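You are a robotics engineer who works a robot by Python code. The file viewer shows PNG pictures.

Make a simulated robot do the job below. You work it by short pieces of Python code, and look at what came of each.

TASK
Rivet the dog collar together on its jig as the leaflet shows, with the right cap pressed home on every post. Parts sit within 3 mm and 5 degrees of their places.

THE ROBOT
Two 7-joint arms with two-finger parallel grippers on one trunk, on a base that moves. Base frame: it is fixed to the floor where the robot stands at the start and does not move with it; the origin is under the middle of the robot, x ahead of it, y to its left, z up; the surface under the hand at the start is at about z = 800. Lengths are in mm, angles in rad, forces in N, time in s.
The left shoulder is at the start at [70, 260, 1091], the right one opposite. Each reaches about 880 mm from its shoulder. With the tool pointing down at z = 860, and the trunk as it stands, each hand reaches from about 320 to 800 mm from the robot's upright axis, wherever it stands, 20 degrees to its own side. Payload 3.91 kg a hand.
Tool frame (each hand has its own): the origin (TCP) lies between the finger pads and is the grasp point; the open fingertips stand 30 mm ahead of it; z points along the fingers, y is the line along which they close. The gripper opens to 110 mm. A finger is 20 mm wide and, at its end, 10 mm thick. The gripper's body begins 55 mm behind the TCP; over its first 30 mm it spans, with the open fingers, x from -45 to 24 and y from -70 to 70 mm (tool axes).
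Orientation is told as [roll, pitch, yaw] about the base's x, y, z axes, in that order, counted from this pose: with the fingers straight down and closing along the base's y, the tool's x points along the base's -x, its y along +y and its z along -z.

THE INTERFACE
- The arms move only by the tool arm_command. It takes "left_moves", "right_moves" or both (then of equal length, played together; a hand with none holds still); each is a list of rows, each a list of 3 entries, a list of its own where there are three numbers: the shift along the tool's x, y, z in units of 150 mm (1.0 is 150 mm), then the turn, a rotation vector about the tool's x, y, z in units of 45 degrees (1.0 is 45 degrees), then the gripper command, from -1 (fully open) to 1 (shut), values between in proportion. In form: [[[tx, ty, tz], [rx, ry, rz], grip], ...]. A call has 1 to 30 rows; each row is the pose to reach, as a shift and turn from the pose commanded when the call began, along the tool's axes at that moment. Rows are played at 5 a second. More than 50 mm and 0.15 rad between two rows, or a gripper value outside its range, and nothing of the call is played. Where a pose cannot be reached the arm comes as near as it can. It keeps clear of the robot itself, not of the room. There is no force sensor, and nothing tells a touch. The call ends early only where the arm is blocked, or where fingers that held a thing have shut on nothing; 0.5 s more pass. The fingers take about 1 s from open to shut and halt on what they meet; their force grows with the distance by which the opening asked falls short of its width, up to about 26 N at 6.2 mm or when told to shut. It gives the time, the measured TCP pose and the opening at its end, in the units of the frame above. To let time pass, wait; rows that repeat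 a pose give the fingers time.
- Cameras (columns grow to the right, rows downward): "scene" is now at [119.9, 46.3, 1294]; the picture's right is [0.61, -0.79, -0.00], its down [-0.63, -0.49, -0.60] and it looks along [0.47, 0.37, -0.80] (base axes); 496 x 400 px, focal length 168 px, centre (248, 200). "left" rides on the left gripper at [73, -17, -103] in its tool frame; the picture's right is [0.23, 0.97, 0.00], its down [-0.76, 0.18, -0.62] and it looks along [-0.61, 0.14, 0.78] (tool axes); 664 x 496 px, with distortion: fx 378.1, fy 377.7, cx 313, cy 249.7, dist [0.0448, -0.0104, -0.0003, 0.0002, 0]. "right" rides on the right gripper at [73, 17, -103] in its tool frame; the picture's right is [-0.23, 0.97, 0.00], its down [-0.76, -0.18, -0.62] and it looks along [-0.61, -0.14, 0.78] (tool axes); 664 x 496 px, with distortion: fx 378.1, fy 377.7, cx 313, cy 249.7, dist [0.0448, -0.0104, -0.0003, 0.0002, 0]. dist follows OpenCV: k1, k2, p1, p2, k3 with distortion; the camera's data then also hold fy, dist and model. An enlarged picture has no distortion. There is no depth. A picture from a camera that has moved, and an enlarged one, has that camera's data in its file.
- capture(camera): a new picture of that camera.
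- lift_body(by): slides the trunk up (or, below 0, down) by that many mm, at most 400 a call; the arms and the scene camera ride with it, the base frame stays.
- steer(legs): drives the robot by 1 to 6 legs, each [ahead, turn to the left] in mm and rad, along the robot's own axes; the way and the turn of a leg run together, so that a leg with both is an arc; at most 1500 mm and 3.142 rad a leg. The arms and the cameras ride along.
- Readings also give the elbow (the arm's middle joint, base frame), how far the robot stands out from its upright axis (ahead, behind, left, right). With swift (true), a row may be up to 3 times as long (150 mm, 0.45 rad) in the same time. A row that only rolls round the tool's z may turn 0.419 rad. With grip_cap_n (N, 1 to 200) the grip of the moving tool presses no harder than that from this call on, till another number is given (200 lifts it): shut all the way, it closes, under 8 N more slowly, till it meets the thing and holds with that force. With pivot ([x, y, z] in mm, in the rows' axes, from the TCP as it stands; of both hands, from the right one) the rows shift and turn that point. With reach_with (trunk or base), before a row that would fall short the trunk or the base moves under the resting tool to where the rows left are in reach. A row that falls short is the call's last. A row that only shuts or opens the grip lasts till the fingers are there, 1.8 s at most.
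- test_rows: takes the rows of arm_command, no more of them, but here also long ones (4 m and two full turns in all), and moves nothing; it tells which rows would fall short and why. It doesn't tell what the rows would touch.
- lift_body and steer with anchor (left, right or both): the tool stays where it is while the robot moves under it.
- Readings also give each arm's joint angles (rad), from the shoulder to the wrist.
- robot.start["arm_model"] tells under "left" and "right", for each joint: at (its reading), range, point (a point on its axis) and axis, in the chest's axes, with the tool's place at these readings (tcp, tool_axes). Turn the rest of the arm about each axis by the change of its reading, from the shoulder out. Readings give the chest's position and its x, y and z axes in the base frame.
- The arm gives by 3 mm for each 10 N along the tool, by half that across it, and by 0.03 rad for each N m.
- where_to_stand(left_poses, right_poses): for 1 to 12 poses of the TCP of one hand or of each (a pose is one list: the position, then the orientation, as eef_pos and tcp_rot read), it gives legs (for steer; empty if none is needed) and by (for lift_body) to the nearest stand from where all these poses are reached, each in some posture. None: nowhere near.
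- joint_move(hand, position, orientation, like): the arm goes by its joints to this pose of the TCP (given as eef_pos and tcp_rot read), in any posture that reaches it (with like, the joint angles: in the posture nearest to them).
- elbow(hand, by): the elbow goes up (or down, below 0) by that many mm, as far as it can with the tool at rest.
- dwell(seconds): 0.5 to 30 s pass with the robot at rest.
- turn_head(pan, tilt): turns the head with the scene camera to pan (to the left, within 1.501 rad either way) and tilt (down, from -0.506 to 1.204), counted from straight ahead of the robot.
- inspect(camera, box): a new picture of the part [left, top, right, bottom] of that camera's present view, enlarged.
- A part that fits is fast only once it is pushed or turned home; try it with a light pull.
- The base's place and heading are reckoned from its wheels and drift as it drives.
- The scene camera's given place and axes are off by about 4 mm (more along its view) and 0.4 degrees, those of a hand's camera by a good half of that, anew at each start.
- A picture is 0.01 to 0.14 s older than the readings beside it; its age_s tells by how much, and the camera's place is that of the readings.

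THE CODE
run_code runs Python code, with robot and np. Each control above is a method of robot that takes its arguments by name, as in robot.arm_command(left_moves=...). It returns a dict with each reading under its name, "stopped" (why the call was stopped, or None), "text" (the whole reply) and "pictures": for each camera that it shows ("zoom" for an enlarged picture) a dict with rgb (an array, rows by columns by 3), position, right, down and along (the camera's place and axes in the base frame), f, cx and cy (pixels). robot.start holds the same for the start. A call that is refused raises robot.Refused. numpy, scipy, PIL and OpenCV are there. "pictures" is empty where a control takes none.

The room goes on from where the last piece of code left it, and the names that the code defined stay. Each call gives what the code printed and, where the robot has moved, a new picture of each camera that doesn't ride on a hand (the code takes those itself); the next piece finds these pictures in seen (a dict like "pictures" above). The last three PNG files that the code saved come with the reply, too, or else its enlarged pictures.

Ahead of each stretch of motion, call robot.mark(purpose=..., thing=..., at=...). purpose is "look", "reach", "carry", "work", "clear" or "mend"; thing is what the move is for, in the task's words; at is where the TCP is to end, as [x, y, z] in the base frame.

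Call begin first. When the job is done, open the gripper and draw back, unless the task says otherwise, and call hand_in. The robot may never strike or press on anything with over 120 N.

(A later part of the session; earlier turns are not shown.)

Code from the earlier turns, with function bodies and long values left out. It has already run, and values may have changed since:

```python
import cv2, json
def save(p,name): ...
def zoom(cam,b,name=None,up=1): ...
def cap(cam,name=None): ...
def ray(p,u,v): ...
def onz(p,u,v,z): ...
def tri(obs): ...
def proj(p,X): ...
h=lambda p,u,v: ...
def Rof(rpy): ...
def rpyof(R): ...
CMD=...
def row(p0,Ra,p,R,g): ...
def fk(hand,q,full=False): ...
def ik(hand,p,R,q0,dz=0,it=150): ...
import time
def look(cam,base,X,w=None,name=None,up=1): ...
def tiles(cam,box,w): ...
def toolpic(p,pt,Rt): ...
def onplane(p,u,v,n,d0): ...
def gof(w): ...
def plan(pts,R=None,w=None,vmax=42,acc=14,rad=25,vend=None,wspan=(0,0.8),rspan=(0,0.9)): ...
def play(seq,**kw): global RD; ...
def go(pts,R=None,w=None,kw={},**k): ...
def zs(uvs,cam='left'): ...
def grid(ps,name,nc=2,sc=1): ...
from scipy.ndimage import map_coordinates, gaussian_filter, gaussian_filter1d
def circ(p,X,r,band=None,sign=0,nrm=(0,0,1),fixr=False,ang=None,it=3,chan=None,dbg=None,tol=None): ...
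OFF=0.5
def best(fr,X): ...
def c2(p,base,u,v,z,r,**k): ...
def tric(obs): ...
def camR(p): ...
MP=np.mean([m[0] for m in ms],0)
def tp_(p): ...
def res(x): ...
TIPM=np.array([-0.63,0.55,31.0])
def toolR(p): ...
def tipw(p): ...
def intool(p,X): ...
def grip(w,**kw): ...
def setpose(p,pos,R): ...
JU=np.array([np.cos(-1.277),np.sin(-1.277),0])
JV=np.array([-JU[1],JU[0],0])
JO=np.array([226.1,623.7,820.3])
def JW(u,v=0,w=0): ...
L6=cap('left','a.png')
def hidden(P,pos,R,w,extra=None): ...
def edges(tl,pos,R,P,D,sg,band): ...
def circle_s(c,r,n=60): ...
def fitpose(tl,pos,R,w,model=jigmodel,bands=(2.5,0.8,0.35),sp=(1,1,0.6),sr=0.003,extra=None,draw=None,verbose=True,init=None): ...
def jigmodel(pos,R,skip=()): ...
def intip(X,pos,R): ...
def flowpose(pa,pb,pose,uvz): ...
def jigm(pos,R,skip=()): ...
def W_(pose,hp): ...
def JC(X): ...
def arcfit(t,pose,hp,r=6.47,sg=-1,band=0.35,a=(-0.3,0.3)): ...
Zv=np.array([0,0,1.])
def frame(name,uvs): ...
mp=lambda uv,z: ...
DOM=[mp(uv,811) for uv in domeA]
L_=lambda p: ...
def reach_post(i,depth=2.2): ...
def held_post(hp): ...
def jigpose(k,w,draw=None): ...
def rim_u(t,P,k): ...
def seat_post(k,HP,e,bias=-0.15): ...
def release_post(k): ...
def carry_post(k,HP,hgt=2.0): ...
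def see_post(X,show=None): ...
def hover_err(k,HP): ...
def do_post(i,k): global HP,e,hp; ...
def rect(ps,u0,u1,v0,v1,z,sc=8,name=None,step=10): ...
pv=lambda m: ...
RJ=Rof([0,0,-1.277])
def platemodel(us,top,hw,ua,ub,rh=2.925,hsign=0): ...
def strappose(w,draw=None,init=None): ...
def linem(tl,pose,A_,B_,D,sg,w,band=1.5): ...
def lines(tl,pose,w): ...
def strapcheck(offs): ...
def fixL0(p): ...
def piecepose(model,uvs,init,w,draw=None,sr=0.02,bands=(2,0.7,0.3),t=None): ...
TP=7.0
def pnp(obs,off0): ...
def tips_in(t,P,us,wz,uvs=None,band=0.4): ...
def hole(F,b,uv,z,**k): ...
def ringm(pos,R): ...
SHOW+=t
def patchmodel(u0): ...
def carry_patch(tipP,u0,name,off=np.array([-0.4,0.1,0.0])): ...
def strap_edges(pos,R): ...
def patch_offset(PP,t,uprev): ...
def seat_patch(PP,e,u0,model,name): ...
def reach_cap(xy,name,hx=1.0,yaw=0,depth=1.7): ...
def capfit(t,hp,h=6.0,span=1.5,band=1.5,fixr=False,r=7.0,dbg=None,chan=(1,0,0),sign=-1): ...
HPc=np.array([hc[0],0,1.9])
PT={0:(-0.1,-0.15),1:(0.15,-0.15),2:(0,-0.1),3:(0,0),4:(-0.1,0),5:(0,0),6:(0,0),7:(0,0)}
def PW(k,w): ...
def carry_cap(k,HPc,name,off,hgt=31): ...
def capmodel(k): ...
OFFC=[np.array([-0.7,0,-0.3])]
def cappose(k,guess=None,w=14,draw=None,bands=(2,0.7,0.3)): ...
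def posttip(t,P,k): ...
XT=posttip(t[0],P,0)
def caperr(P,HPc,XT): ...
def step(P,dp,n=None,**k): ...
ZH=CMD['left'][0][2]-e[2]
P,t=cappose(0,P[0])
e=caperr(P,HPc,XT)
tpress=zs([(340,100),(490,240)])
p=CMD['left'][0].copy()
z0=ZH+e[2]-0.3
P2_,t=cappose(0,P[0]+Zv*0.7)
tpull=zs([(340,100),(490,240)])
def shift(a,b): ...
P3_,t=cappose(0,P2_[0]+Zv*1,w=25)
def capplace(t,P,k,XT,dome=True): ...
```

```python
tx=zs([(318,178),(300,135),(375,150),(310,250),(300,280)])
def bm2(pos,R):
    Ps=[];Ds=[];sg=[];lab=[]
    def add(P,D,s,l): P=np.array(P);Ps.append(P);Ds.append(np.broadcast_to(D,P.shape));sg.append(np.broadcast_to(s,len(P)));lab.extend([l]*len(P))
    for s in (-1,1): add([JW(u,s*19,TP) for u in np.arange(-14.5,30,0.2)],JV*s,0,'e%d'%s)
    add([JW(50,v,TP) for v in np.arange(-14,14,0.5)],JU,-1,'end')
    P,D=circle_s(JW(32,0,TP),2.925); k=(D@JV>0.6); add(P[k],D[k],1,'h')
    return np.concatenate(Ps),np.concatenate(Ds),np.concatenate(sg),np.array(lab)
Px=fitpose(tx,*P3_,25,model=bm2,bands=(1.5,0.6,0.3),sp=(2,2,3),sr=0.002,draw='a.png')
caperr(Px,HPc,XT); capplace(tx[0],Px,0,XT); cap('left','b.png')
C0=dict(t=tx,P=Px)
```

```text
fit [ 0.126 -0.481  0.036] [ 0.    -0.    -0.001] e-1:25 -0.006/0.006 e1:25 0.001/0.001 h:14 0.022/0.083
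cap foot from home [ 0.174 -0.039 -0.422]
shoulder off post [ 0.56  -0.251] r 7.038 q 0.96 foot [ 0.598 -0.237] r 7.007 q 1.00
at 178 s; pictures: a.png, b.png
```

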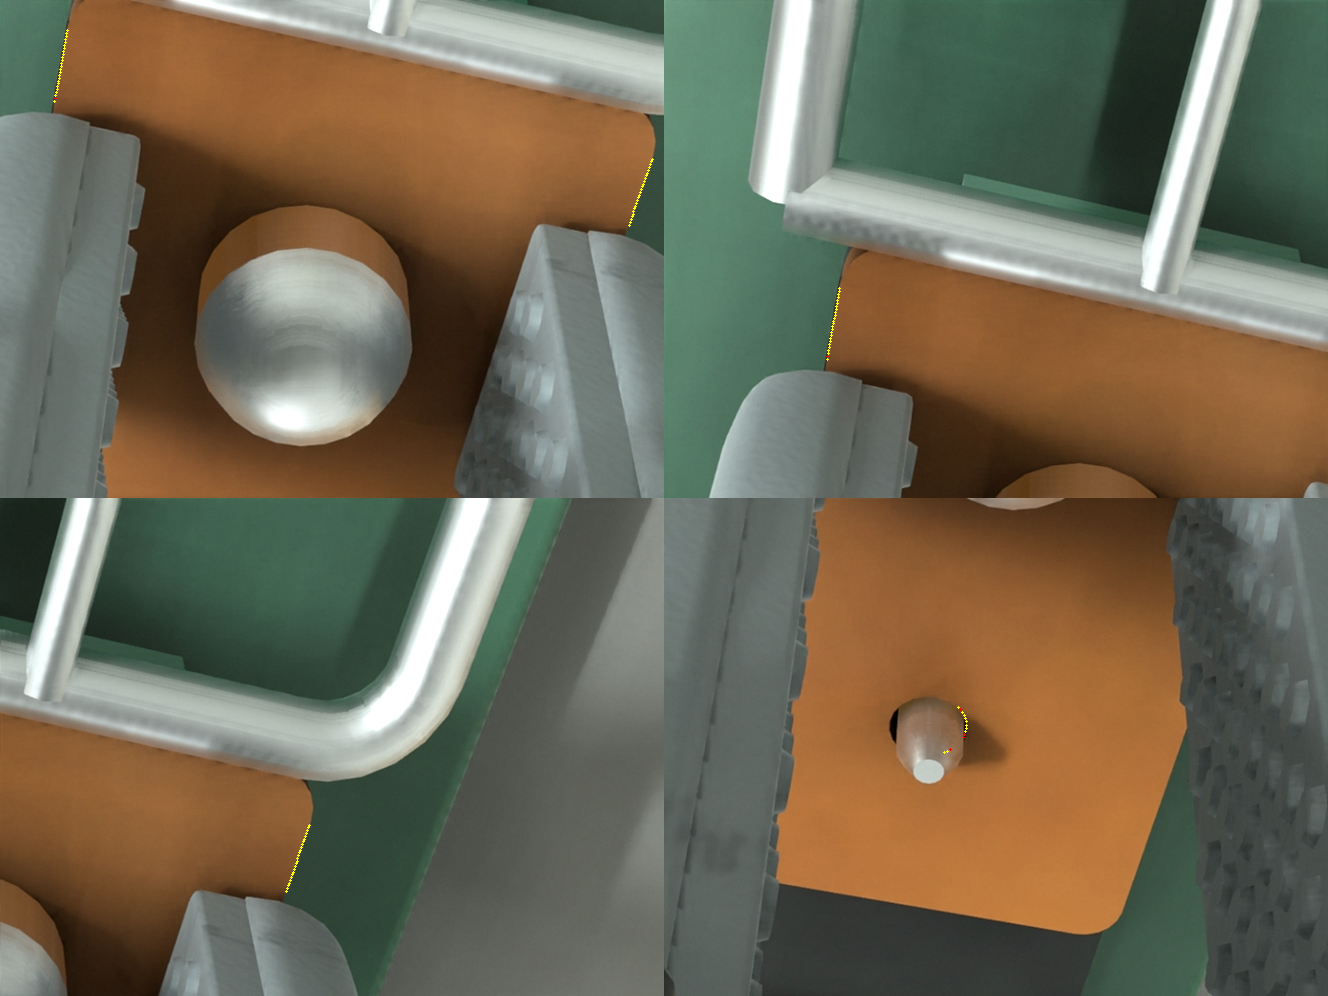

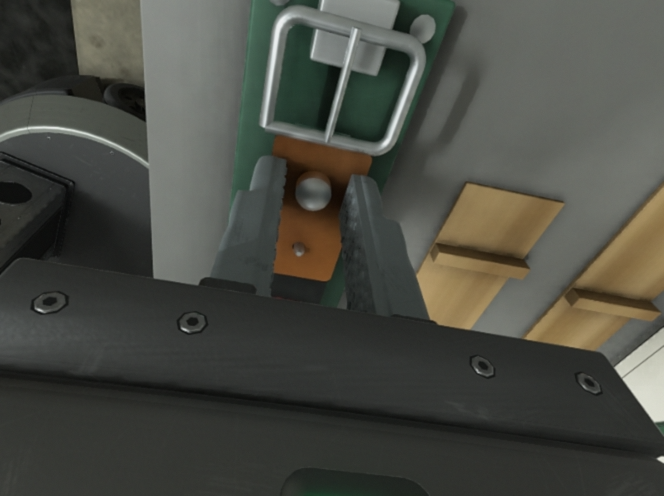

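```python
def hidden(P,pos,R,w,extra=None):
    Q=(P-pos)@R-TIPM; C=MP-TIPM; hid=np.zeros(len(P),bool)
    for z in np.r_[0.6,np.arange(-1,-86,-1.5)]:
        t=(z-C[2])/(Q[:,2]-C[2]); S=C+(Q-C)*t[:,None]
        th=11.8 if z>-14 else 17+(-z-14)*0.12
        hid|=(t<1)&(np.abs(S[:,0])<10.5)&(np.abs(S[:,1])>w/2-0.6)&(np.abs(S[:,1])<w/2+th)
    t=(-84-C[2])/(Q[:,2]-C[2]); hid|=(C+(Q-C)*t[:,None])[:,0]<24
    return hid
Px=fitpose(tx,*P3_,25,model=lambda p,R:tuple(a[bm2(p,R)[3]!='h'] for a in bm2(p,R)),bands=(1.5,0.6,0.3),sp=(2,2,3),sr=np.array([0.002,0.002,0.02]))
caperr(Px,HPc,XT); capplace(tx[0],Px,0,XT); C0['P']=Px
tt_=setpose(tx[3],*Px); print('hole2',JC(onz(tt_,928.5-664,725-498,JO[2]+7)),'tip2',JC(onz(tt_,928.5-664,771-498,JO[2]+11.7)))
tt_=setpose(tx[1],*Px); print('rail foot',JC(onz(tt_,964-664,174,JO[2]-13.8)),JC(onz(tt_,1297-664,249,JO[2]-13.8)))
```

```text
fit [ 0.02  -0.078  0.043] [-0.  0.  0.] e-1:23 -0.007/0.008 e1:23 0.002/0.003 end:41 0.002/0.005
cap foot from home [-0.243 -0.025 -0.415]
shoulder off post [ 0.148 -0.234] r 7.039 q 0.96 foot [ 0.183 -0.222] r 7.006 q 1.00
hole2 [31.558  0.112  7.   ] tip2 [32.158  0.377 11.7  ]
rail foot [-15.985 -12.192 -13.8  ] [-16.096  11.725 -13.8  ]
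at 178 s; pictures: none, as the robot has not moved
```

```python
def see_cap(t,hx,depth,dome=True):
    ch=(1,0,0)
    a=max((capfit(t,[hx+dx,dy,depth],band=2.2,chan=ch) for dx,dy in ((0,0),(-1.5,0),(1.5,0),(0,1.5),(0,-1.5))),key=lambda a:a[2]-2*abs(a[1]-7))
    a=capfit(t,np.r_[a[0][:2],depth],band=0.5,chan=ch); C=MP-TIPM
    hp=C+(a[0]-C)*RC[0]/a[1]+[0,0,6]; print('cap',a,'foot by size',hp); return hp
RC=[7.0]
t=reach_cap(DOM[1],'second dome cap on the mat',depth=2.3); grid([t],'a.png')
hp=see_cap(t,1,2.3)
```

```text
t 182.9 cmd [474.539 135.269 837.4  ] read [476.4, 135.3, 836.4] [-0.002, 0.003, -1.279] w 24.4 q [1.237, 0.284, -1.911, 1.518, -1.119, -0.305, 1.511]
cap (array([ 0.164, -0.431, -3.7  ]), np.float64(7.037044643051467), np.float64(0.9888888888888889)) foot by size [ 0.55  -0.522  1.613]
at 183 s; pictures: scene, a.png
```

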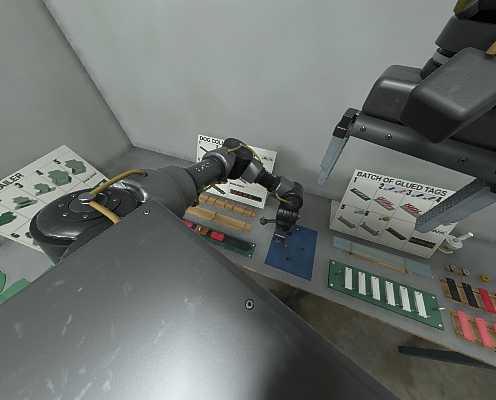

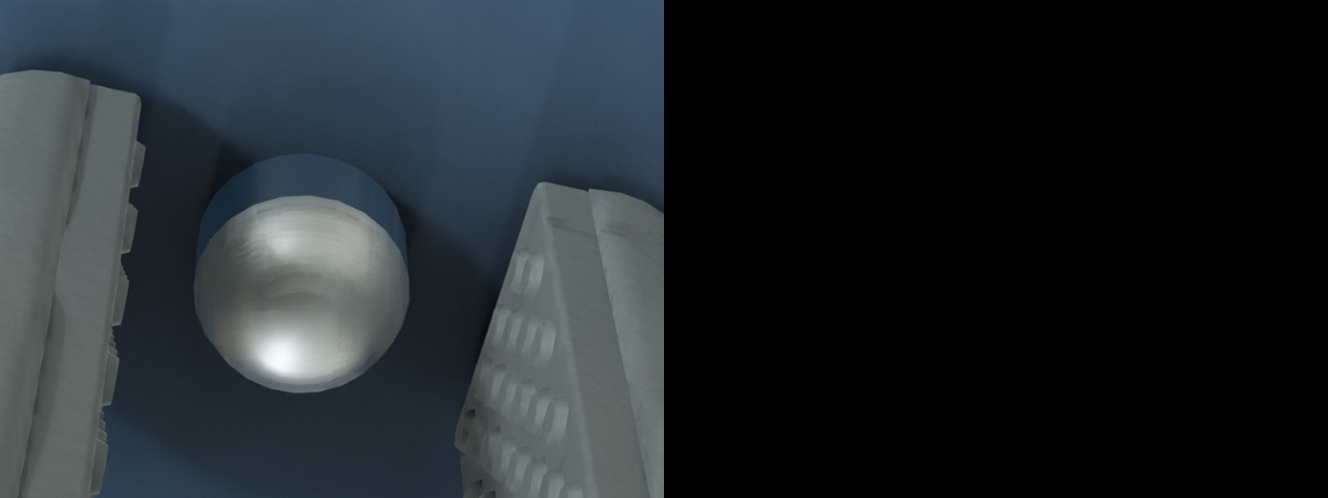

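```python
def held_cap(hp,chan=(1,0,0)):
    time.sleep(0.4); t=zs([(318,185)])[0]
    a=capfit(t,[hp[0],0,hp[2]],span=1.0,fixr=True,r=RC[0],chan=chan); print('held',a); assert a[2]>0.6
    return np.array([a[0][0],a[0][1],hp[2]])
grip(0); HPc=held_cap(hp)
PT[1]=(0.15,0.3); XT0=XT; XT=JW(32.16,0.38,11.7)
OFFC.append(np.array([-0.7,-0.1,-0.4]))
carry_cap(1,HPc,'dome cap onto post 2',OFFC[-1],hgt=14)
P,t=cappose(1,draw='a.png'); e=caperr(P,HPc,XT)
b=setpose(L6,*P); tc=zs([tuple(proj(b,JW(-3,v,10))[0]) for v in (0,-12,12)])
Pz=fitpose(t+tc,*P,14,model=capmodel(1),bands=(0.6,0.3),sp=(2,2,3),sr=np.array([0.002,0.002,0.02])); caperr(Pz,HPc,XT)
capplace(tc[0],Pz,0,XT0); grid(tc[:1],'b.png',1,2)
```

```text
t 183.4 cmd [474.539 135.269 837.4  ] read [474.8, 135.8, 836.7] [-0.002, 0.003, -1.279] w 12.8 q [1.237, 0.284, -1.909, 1.52, -1.121, -0.305, 1.513]
held (array([ 0.658, -0.215, -4.387]), 7.0, np.float64(0.8555555555555555))
t 187.5 cmd [236.085 592.99  867.313] read [234.8, 594.0, 867.9] [-0.002, 0.003, -1.279] w 12.8 q [1.103, 1.576, -2.014, 1.836, -0.67, -0.211, 0.45]
fit [-0.514  0.819 -0.141] [ 0.     0.    -0.001] e-1:61 0.004/0.005 e1:62 0.007/0.012 end:20 -0.002/0.003
cap foot from home [-0.943 -0.334  6.859]
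fit [-0.026 -0.021 -0.01 ] [ 0.001  0.    -0.002] e-1:108 0.005/0.006 e1:96 -0.003/0.009 end:20 -0.000/0.000
cap foot from home [-0.932 -0.363  6.85 ]
shoulder off post [ 0.257 -0.275] r 7.022 q 0.94 foot [ 0.313 -0.264] r 7.001 q 1.00
at 188 s; pictures: scene, a.png, b.png
```

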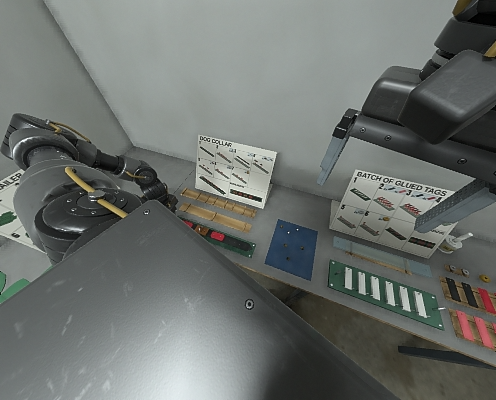

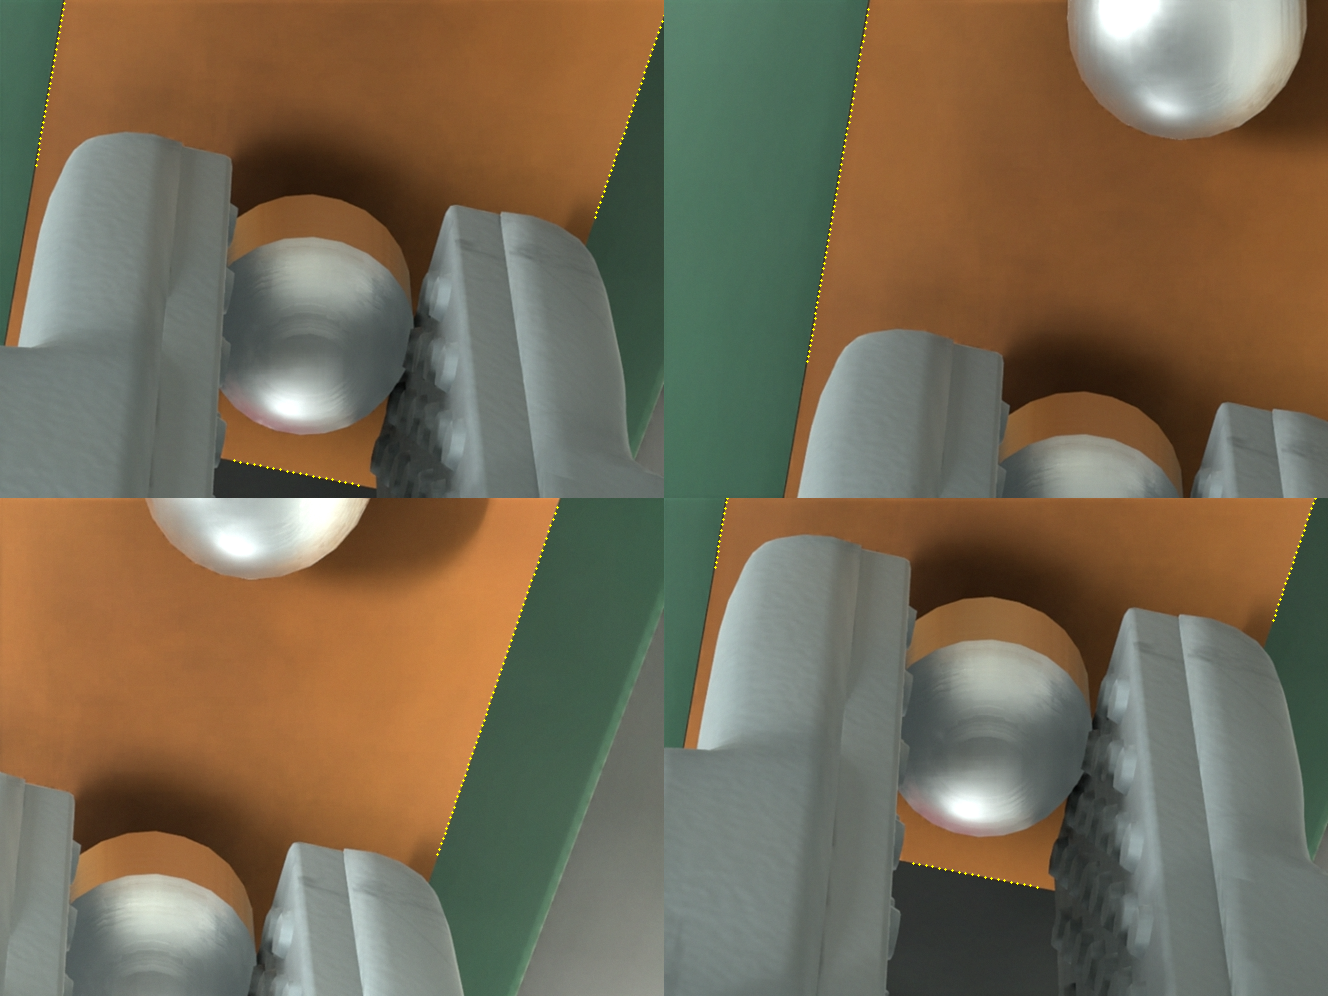

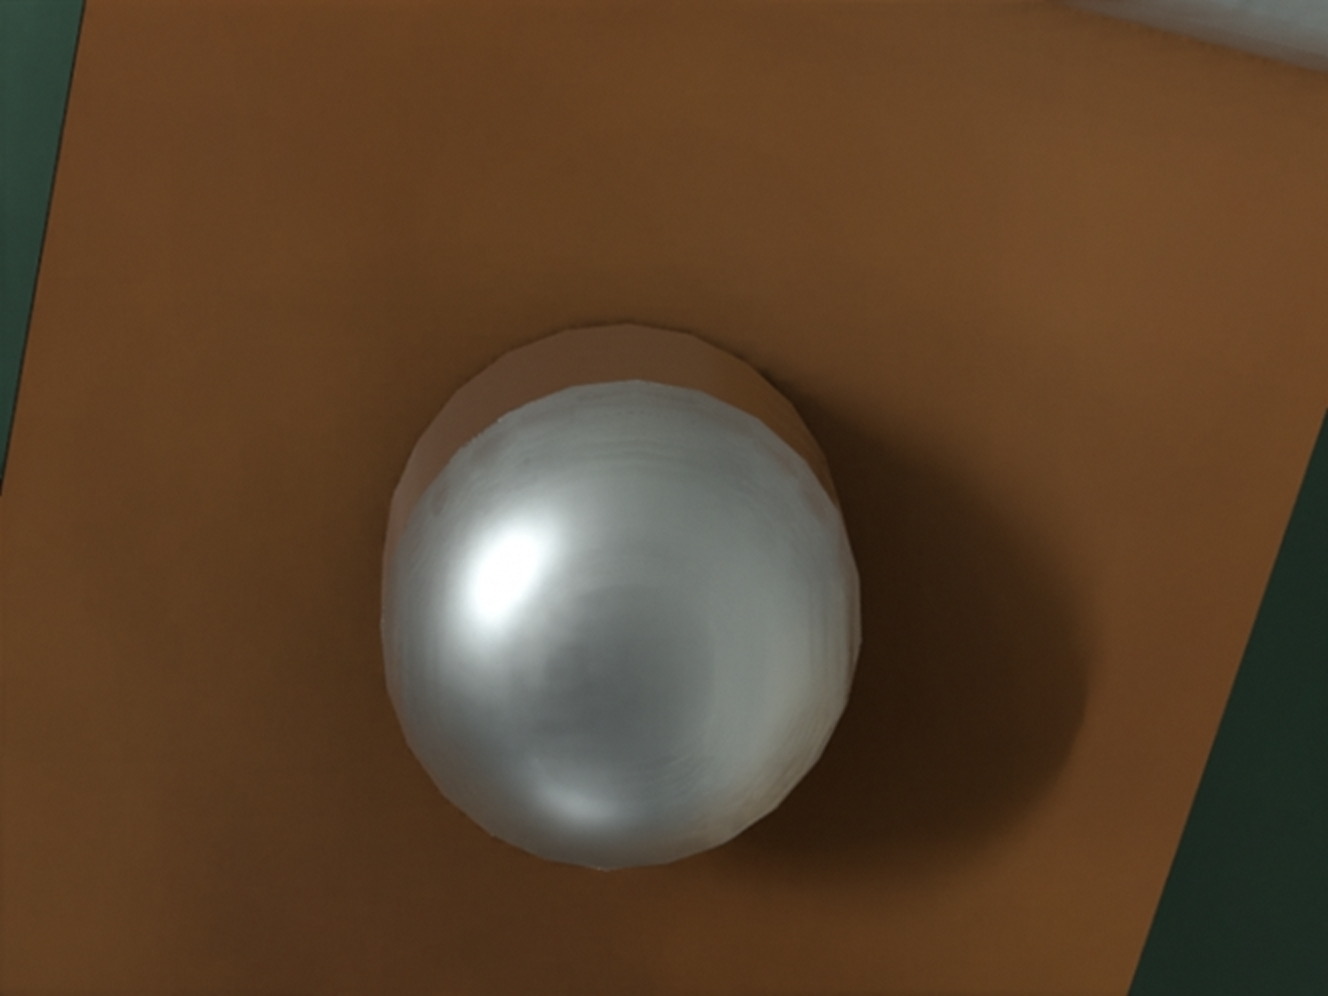

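```python
RC[0]=7.03; HPc=np.array([0.35,-0.14,2.17])
def press_cap(k,P,HPc,XT,name,depth=5.8,chan=(0,0,1)):
    e=caperr(P,HPc,XT); assert np.hypot(*e[:2])<2.2 and e[2]>4.9
    p=CMD['left'][0]-(JU*e[0]+JV*e[1])*0.7; zh=p[2]-e[2]
    robot.mark(purpose='work',thing='press the %s home on post %d'%(name,k+1),at=L_(np.r_[p[:2],zh]))
    g=P[0]-(JU*e[0]+JV*e[1])-Zv*e[2]
    zs_=[e[2]-0.4,e[2]*0.8,e[2]*0.58,e[2]*0.33,0.3,-depth*0.33,-depth*0.7,-depth]
    play([(np.r_[p[:2],zh+z],RJ,0) for z in zs_]); time.sleep(0.5)
    P1_,t=cappose(k,g,bands=(2.5,0.8,0.3)); e1=caperr(P1_,HPc,XT); SHOW.append(t[0])
    a=capfit(t[0],HPc-[0.3,0,0],span=1.0,fixr=True,r=RC[0],chan=chan,band=1.2); print('slip along the ray %.2f q %.2f'%((HPc[0]-a[0][0])/0.56,a[2]))
    return P1_,e1,zh
def pull_cap(k,P1_,e1,zh,HPc,XT,name,up=2.5):
    p=CMD['left'][0].copy(); z0=zh+e1[2]
    robot.mark(purpose='work',thing='light pull on the %s on post %d'%(name,k+1),at=L_(np.r_[p[:2],z0]))
    play([(np.r_[p[:2],z0+z],RJ,0) for z in (-3,-0.5,up*0.55,up)]); time.sleep(0.5)
    P2,t=cappose(k,P1_[0]+Zv*0.5,bands=(2.5,0.8,0.3)); e2=caperr(P2,HPc,XT); SHOW.append(t[0]); print('ROSE under pull %.2f'%(e2[2]-e1[2]))
    return P2,e2
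def release_cap(k,P2,e2,HPc,XT,name,dome=True):
    robot.mark(purpose='clear',thing='%s on post %d'%(name,k+1),at=L_(CMD['left'][0]))
    grip(25); time.sleep(0.5)
    P3,t=cappose(k,P2[0]+Zv*1.8,w=25,bands=(2.5,0.8,0.3)); e3=caperr(P3,HPc,XT); print('SPRANG on release %.2f'%(e3[2]-e2[2])); SHOW.append(t[0])
    capplace(t[0],P3,k,XT,dome); OFFC.append(P3[0]-CMD['left'][0]); return P3
SHOW.clear()
try:
    Pa,ea,zh=press_cap(1,P,HPc,XT,'dome cap'); assert ea[2]<1
    Pb,eb=pull_cap(1,Pa,ea,zh,HPc,XT,'dome cap'); assert eb[2]-ea[2]<0.8
    Pc=release_cap(1,Pb,eb,HPc,XT,'dome cap')
finally: grid(SHOW,'a.png')
```

```text
cap foot from home [-0.635 -0.259  6.302]
t 189.5 cmd [236.387 592.617 855.211] read [236.2, 592.3, 860.1] [0.002, 0.011, -1.279] w 13.0 q [1.084, 1.553, -2.023, 1.82, -0.644, -0.218, 0.456]
fit [-0.082 -0.215 -0.593] [ 0.     0.    -0.001] e-1:58 0.005/0.010 e1:53 -0.004/0.031 end:20 0.002/0.002
cap foot from home [ 0.189 -0.14  -0.593]
slip along the ray 0.22 q 0.86
t 190.7 cmd [236.387 592.617 862.918] read [236.9, 592.1, 861.6] [-0.002, 0.002, -1.28] w 12.5 q [1.086, 1.562, -2.014, 1.827, -0.654, -0.213, 0.454]
fit [ 0.067 -0.096 -0.542] [ 0.     0.    -0.001] e-1:58 0.007/0.007 e1:53 -0.004/0.013 end:20 0.008/0.008
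cap foot from home [ 0.306 -0.102 -0.635]
ROSE under pull -0.04
t 191.6 cmd [236.387 592.617 862.918] read [237.0, 591.9, 863.8] [-0.002, 0.002, -1.28] w 24.8 q [1.089, 1.564, -2.012, 1.829, -0.66, -0.213, 0.456]
fit [ 0.683 -0.21   0.872] [ 0.     0.    -0.001] e-1:42 -0.006/0.010 e1:54 -0.001/0.019 end:45 -0.006/0.010
cap foot from home [0.708 0.492 2.037]
SPRANG on release 2.67
shoulder off post [-0.672 -0.548] r 7.033 q 0.98 foot [-0.638 -0.52 ] r 6.995 q 1.00
at 192 s; pictures: scene, a.png
```

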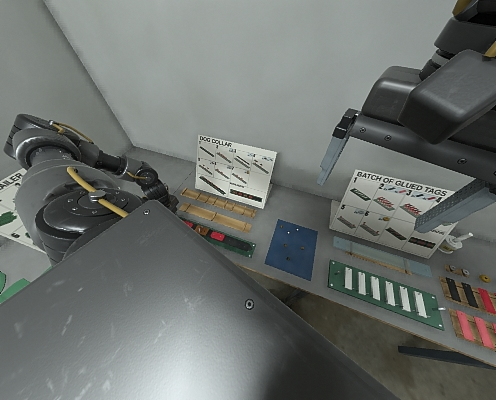

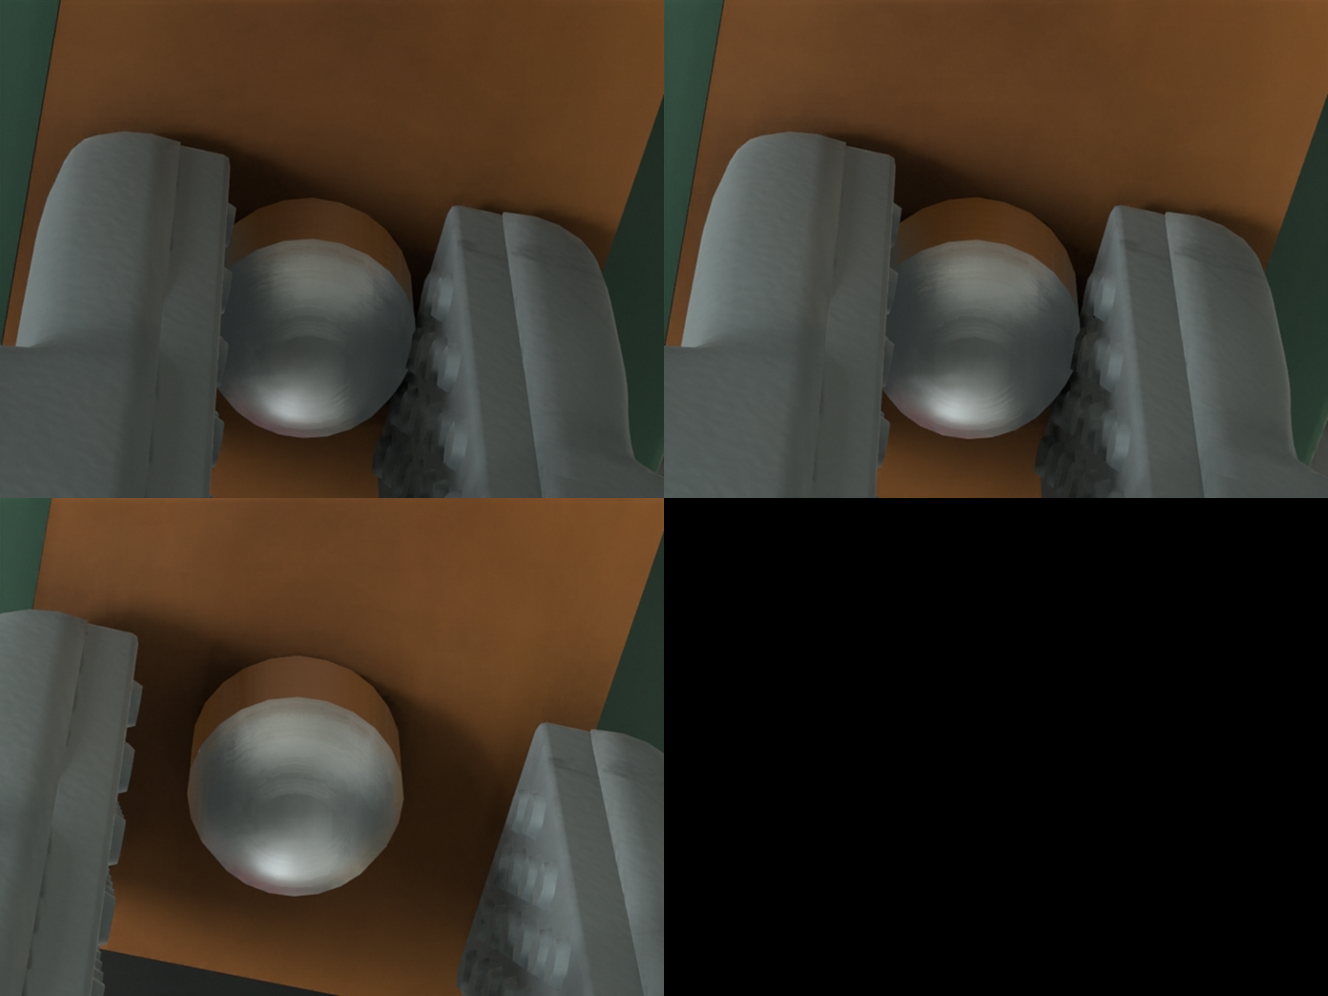

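```python
PT.update({2:(0.13,-0.15),3:(0.11,0),4:(-0.08,0),5:(-0.08,0),6:(-0.4,0),7:(-0.4,0)})
def fetch_cap(xy,k,name,hx=1.0,dome=True,off=np.array([-0.3,0.2,-0.5])):
    global HPc,XT,P,t,hp
    SHOW.clear()
    t=reach_cap(xy,name+' on the mat',hx=hx,depth=2.2); SHOW.append(t)
    hp=see_cap(t,hx,2.2); assert abs(hp[1])<4 and -0.5<hp[2]<5.5 and abs(hp[0]-hx)<4
    if abs(hp[1])>1.6 or not 1.2<hp[2]<3.0 or abs(hp[0]-hx)>(1.3 if k in (4,5) else 2.5):
        d=RJ@(hp-[hx,0,2.1])*0.8; p=CMD['left'][0]; play([(p+d/2,RJ,25),(p+d,RJ,25)]); time.sleep(0.4); hp=see_cap(zs([(318,185)])[0],hx,2.2)
    grip(0); HPc=held_cap(hp)
    OFFC.append(off); XT=PW(k,11.7)
    carry_cap(k,HPc,'%s onto post %d'%(name,k+1),off,hgt=14.2)
    P,t=cappose(k,draw='b.png'); return caperr(P,HPc,XT)
e=fetch_cap(DOM[2],4,'dome cap',hx=-3); grid(SHOW,'a.png')
```

```text
t 196.8 cmd [529.726 116.371 837.3  ] read [529.5, 115.9, 837.3] [-0.002, 0.002, -1.28] w 24.8 q [1.255, 0.18, -1.906, 1.253, -1.105, -0.183, 1.375]
cap (array([-2.885,  2.072, -3.8  ]), np.float64(7.015456792774131), np.float64(0.9555555555555556)) foot by size [-3.043  2.113  2.47 ]
t 197.4 cmd [531.354 116.827 837.004] read [531.3, 117.7, 836.2] [-0.002, 0.002, -1.28] w 24.8 q [1.257, 0.182, -1.906, 1.246, -1.103, -0.178, 1.368]
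cap (array([-3.602, -0.073, -3.8  ]), np.float64(6.991267105776141), np.float64(0.9666666666666667)) foot by size [-4.029  0.024  2.922]
t 198.2 cmd [531.354 116.827 837.004] read [531.6, 116.1, 836.1] [-0.004, 0.002, -1.28] w 12.9 q [1.255, 0.18, -1.906, 1.243, -1.101, -0.176, 1.365]
held (array([-4.708,  0.084, -3.078]), 7.03, np.float64(0.8))
t 202.6 cmd [273.454 465.786 868.922] read [272.1, 464.5, 868.5] [-0.002, 0.0, -1.28] w 12.9 q [1.168, 1.347, -2.037, 2.093, -0.81, -0.473, 0.867]
fit [-0.993  0.21  -0.441] [ 0.    -0.    -0.001] e-1:30 -0.007/0.008 e1:17 0.001/0.016 end:40 -0.003/0.010
cap foot from home [-0.489 -0.892  6.759]
at 203 s; pictures: scene, b.png, a.png
```

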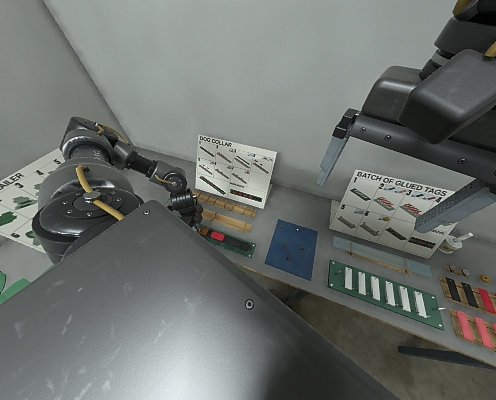

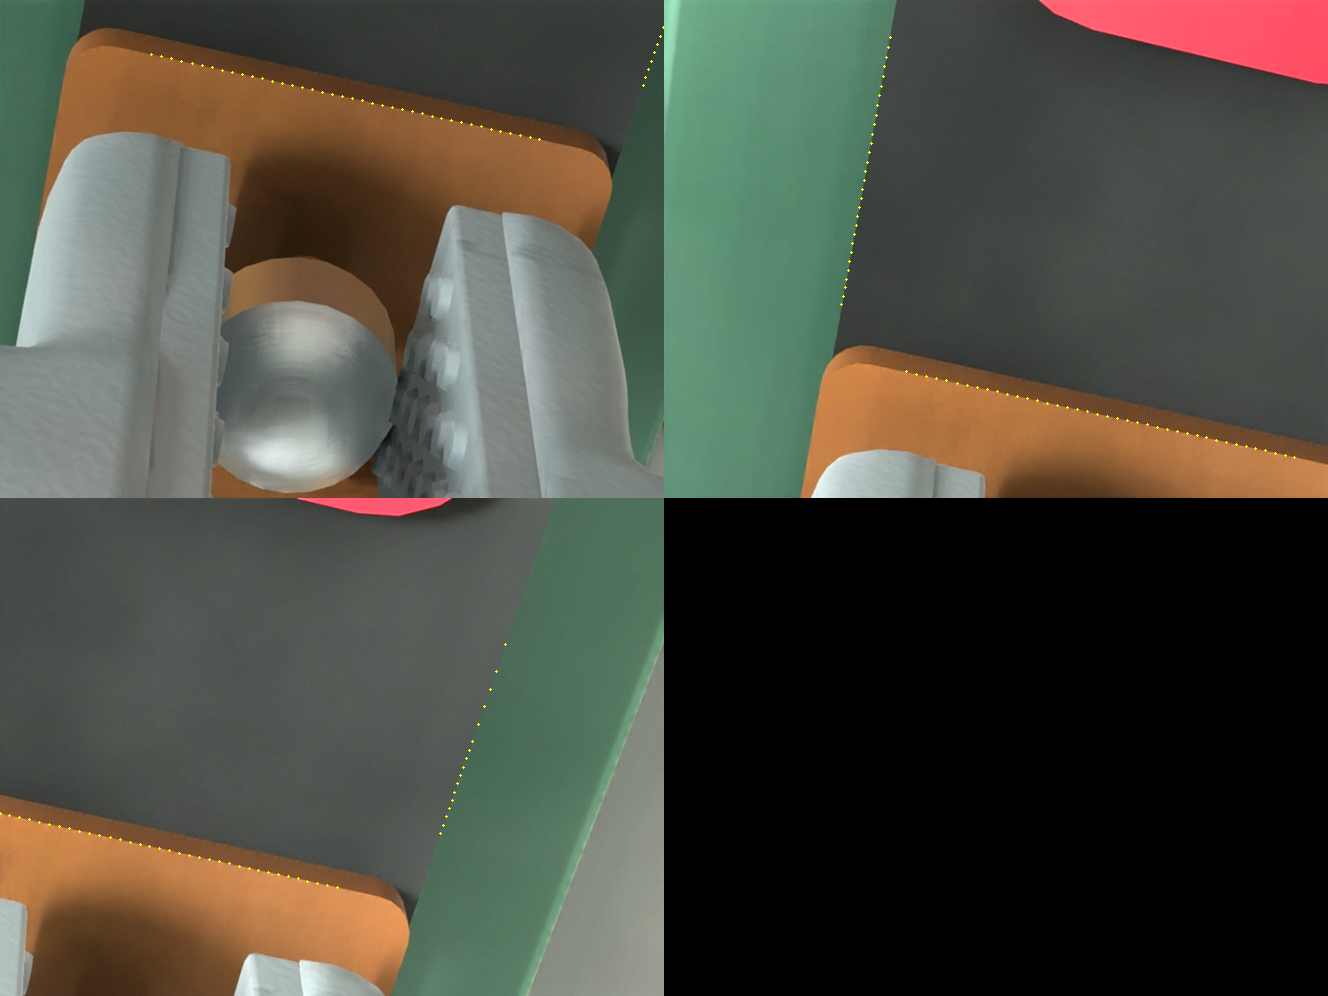

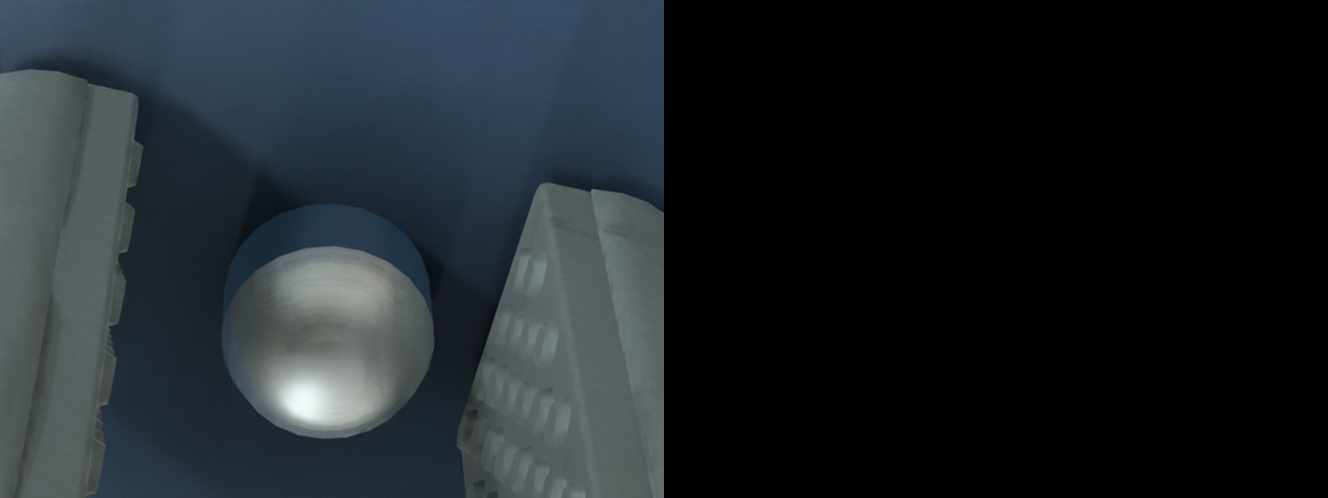

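```python
def edges(tl,pos,R,P,D,sg,band):
    n=len(P); out=np.zeros((n,3)); ok=np.zeros(n,bool); st=np.zeros(n); mg=np.full(n,5.); wh=np.full(n,-1)
    tl=[setpose(t,pos,R) for t in tl]
    for i,t in enumerate(tl):
        H,W=t['rgb'].shape[:2]; m=np.full(n,1e9)
        for s in (-1,1):
            uv=proj(t,P+s*band*D); m=np.minimum(m,np.c_[uv,W-uv[:,0],H-uv[:,1]].min(1))
        wh[m>mg]=i; mg=np.maximum(mg,m)
    for i,t in enumerate(tl):
        k=np.where(wh==i)[0]
        if not len(k): continue
        px=np.linalg.norm(P[k].mean(0)-t['position'])/t['f']; rs=np.arange(-band,band,px/4)
        Wp=P[k,None,:]+D[k,None,:]*rs[None,:,None]; uv=proj(t,Wp.reshape(-1,3))
        im=cv2.GaussianBlur(t['rgb'].astype(np.float32),(0,0),0.8)
        I=np.stack([map_coordinates(im[...,c],[uv[:,1]-OFF,uv[:,0]-OFF],order=1).reshape(len(k),-1) for c in range(3)],-1)
        G=gaussian_filter1d(I,2.5,axis=1,order=1,mode='nearest')*4
        Gc=-gaussian_filter1d(100*(I[...,0]-I[...,2])/(I[...,0]+I[...,2]+6),2.5,axis=1,order=1,mode='nearest')*4
        S=np.where(sg[k,None]==0,np.sqrt((G**2).mean(2)),np.where(sg[k,None]==2,Gc,G@[0.3,0.59,0.11]*sg[k,None]))
        j=S.argmax(1); st[k]=S.max(1); ok[k]=(st[k]>0.8)&(j>3)&(j<len(rs)-4)
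        out[k]=(Wp[np.arange(len(k)),j]-t['position'])@R
    return out,ok
_cm=capmodel
def capmodel(k):
    P,D,s,l=_cm(k)(0,0); s=s.copy()
    if k>=2: s[l=='end']=2; s[l!='end']=0
    return lambda p,R:(P,D,s,l)
P=fitpose(t,*P,14,model=capmodel(4),bands=(2.2,0.7,0.3),sp=(2,2,3),sr=0.0015,draw='b.png')
print('hole rim',JC(onz(setpose(t[0],*P),310,255.5,JO[2]+7)))
for d in (1.4,2.2,2.9):
    hp_=np.array([-4.708+(2.92-d)*0.59,0,d]); print(d,capfit(t[0],hp_,span=1.0,chan=(0,0,1),band=0.4),capfit(t[0],hp_,h=0,span=1.0,band=0.4))
print(capfit(SHOW[0],[-2.885,2.07,2.2],band=0.4),capfit(SHOW[0],[-2.885,2.07,2.2],h=0,band=0.4,span=1.3,chan=(0,0,1)))
HPc=np.array([-4.2,-0.03,2.05]); caperr(P,HPc,XT)
```

```text
fit [ 0.387 -1.282 -0.026] [ 0.  0. -0.] e-1:30 0.007/0.007 e1:30 -0.003/0.003 end:40 -0.001/0.006
hole rim [167.042  -0.5     7.   ]
1.4 (array([-3.851, -0.125, -4.6  ]), np.float64(6.989241880491745), np.float64(0.6888888888888889)) (array([-3.833, -0.076,  1.4  ]), np.float64(6.905785649363196), np.float64(0.7888888888888889))
2.2 (array([-4.338, -0.019, -3.8  ]), np.float64(7.041501309858314), np.float64(0.6888888888888889)) (array([-4.29 ,  0.028,  2.2  ]), np.float64(6.94760364943667), np.float64(0.7888888888888889))
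2.9 (array([-4.748,  0.076, -3.1  ]), np.float64(7.071964459280325), np.float64(0.6888888888888889)) (array([-4.694,  0.118,  2.9  ]), np.float64(6.988400685119714), np.float64(0.8))
(array([-2.884,  2.072, -3.8  ]), np.float64(7.014682995625164), np.float64(0.9555555555555556)) (array([-2.963,  2.109,  2.2  ]), np.float64(6.986335379672599), np.float64(1.0))
cap foot from home [ 0.343 -1.008  7.605]
at 203 s; pictures: b.png
```

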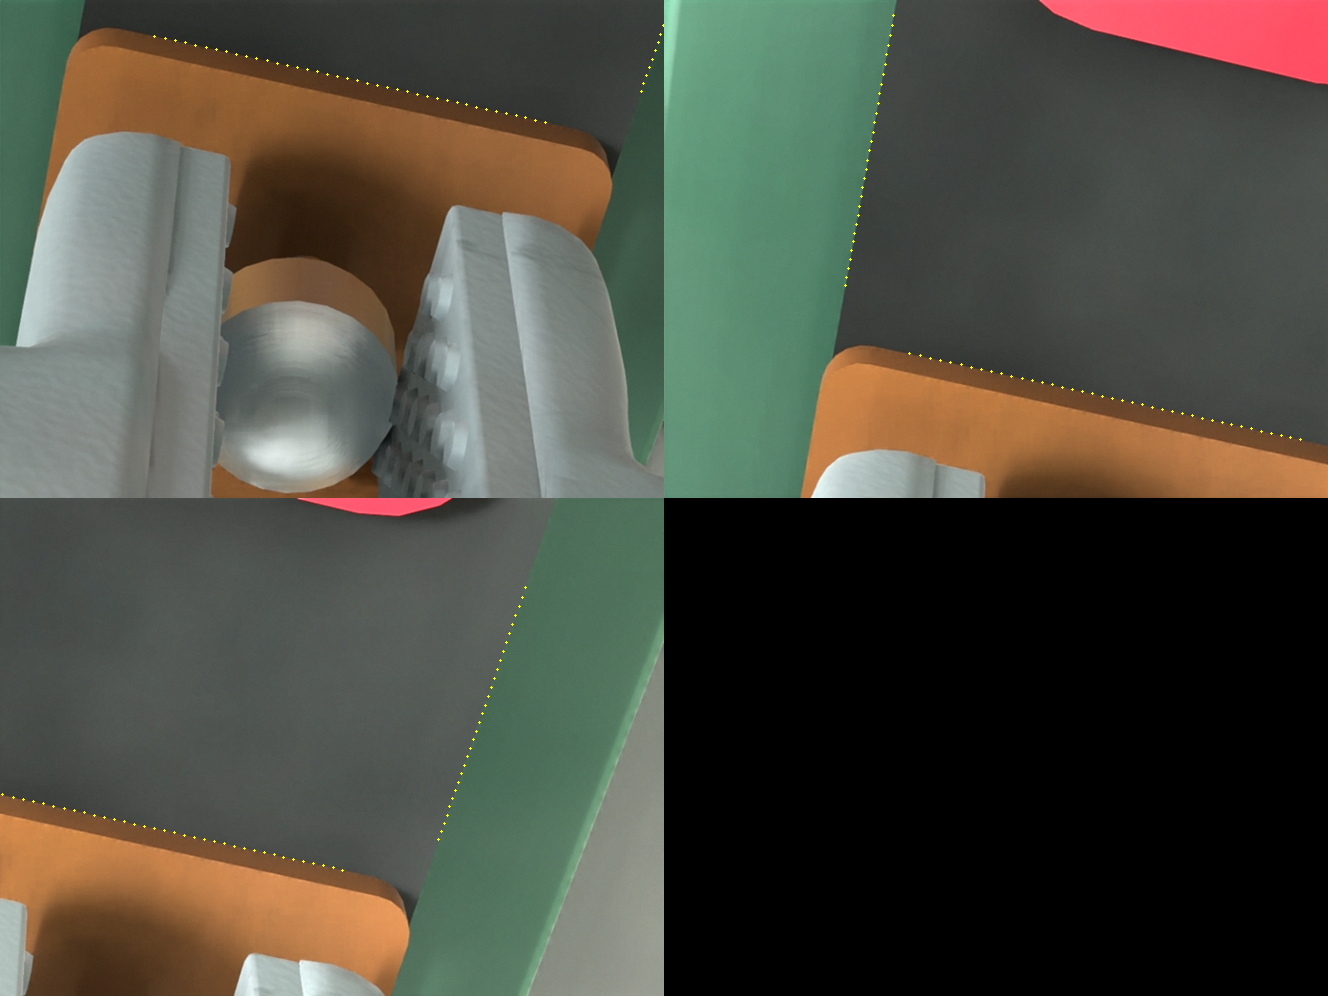

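```python
def set_cap(k,name,dome=True):
    global Pa,ea,zh,Pb,eb,Pc
    SHOW.clear()
    try:
        Pa,ea,zh=press_cap(k,P,HPc,XT,name,chan=(0,0,1) if dome else (0,1,0)); assert ea[2]<1.1
        Pb,eb=pull_cap(k,Pa,ea,zh,HPc,XT,name); assert eb[2]-ea[2]<0.8
        Pc=release_cap(k,Pb,eb,HPc,XT,name,dome)
    finally: grid(SHOW,'a.png',3,0.66)
set_cap(4,'dome cap')
```

```text
cap foot from home [ 0.343 -1.008  7.605]
t 204.4 cmd [274.06  466.22  855.517] read [273.5, 465.3, 859.4] [-0.002, 0.0, -1.28] w 12.9 q [1.145, 1.333, -2.039, 2.063, -0.778, -0.468, 0.846]
fit [-0.212  0.179 -0.436] [ 0.    -0.    -0.001] e-1:30 -0.007/0.008 e1:30 -0.000/0.017 end:40 0.003/0.005
cap foot from home [-0.232 -0.154 -0.436]
slip along the ray 0.08 q 0.79
t 205.5 cmd [274.06  466.22  863.381] read [275.2, 466.4, 863.6] [-0.002, 0.0, -1.279] w 12.8 q [1.15, 1.34, -2.032, 2.073, -0.794, -0.471, 0.857]
fit [0.488 0.375 0.251] [ 0.     0.    -0.001] e-1:30 -0.005/0.011 e1:30 -0.001/0.018 end:40 0.003/0.008
cap foot from home [-0.449  0.42   0.315]
ROSE under pull 0.75
t 206.1 cmd [274.06  466.22  863.381] read [274.9, 466.7, 863.5] [-0.002, 0.0, -1.279] w 25.1 q [1.15, 1.34, -2.032, 2.072, -0.794, -0.468, 0.855]
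fit [-0.33   0.078  0.138] [ 0.  0. -0.] e-1:30 -0.002/0.015 e1:30 0.001/0.017 end:40 -0.002/0.009
cap foot from home [-0.616  0.128  2.253]
SPRANG on release 1.94
shoulder off post [-0.323 -0.228] r 7.053 q 0.98 foot [-0.318 -0.194] r 7.007 q 1.00
at 206 s; pictures: scene, a.png
```

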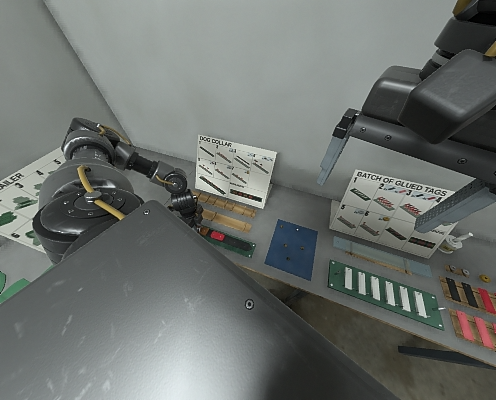

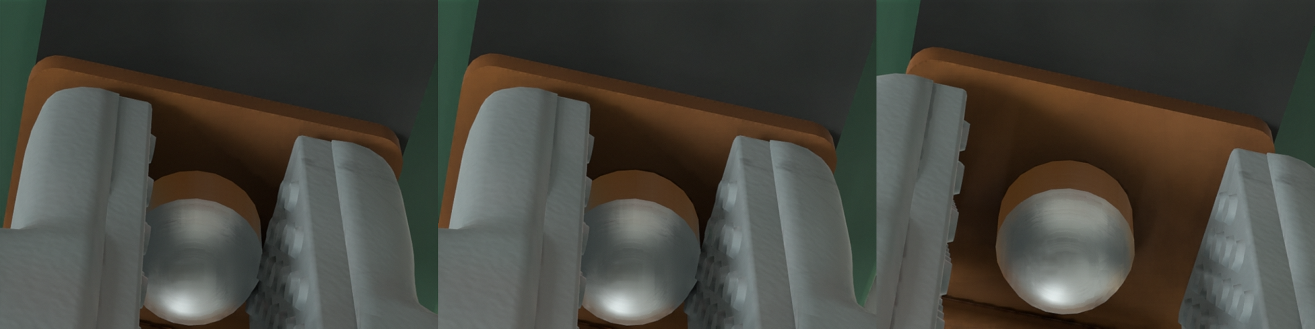

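```python
def platecheck(P,w=25):
    u0=JC(W_(P,[0,0,0]))[0]; b=setpose(L6,*P)
    th=zs([tuple(q) for q in proj(b,np.array([JW(u0-du,v,-15) for du in (50,25) for v in (-34,35)]))])
    print('L',linem(th,P,JW(u0-65,-33.8,-15),JW(u0-10,-33.8,-15),-JV,1,w,1.5),'R',linem(th,P,JW(u0-65,34.97,-15),JW(u0-10,34.97,-15),JV,0,w,1.5))
platecheck(Pc)
th=zs([tuple(proj(setpose(L6,*Pc),JW(196,80,-8.9))[0])])
print('rail',linem(th,Pc,JW(199.3,74,-8.9),JW(199.3,90,-8.9),JU,-1,25,1.5),'end',linem(th,Pc,JW(193,73.25,-8.9),JW(199,73.25,-8.9),-JV,-1,25,1.5))
cap('left','a.png'); zoom('scene',[182,206,258,266],'b.png',2);
```

```text
L n43 med 0.10 end 0.10 slope 0.0 R n53 med -0.40 end -0.25 slope 3.5
rail n16 med -0.54 end -0.46 slope 13.8 end n11 med 0.12 end 0.16 slope 8.2
at 206 s; pictures: a.png, b.png
```

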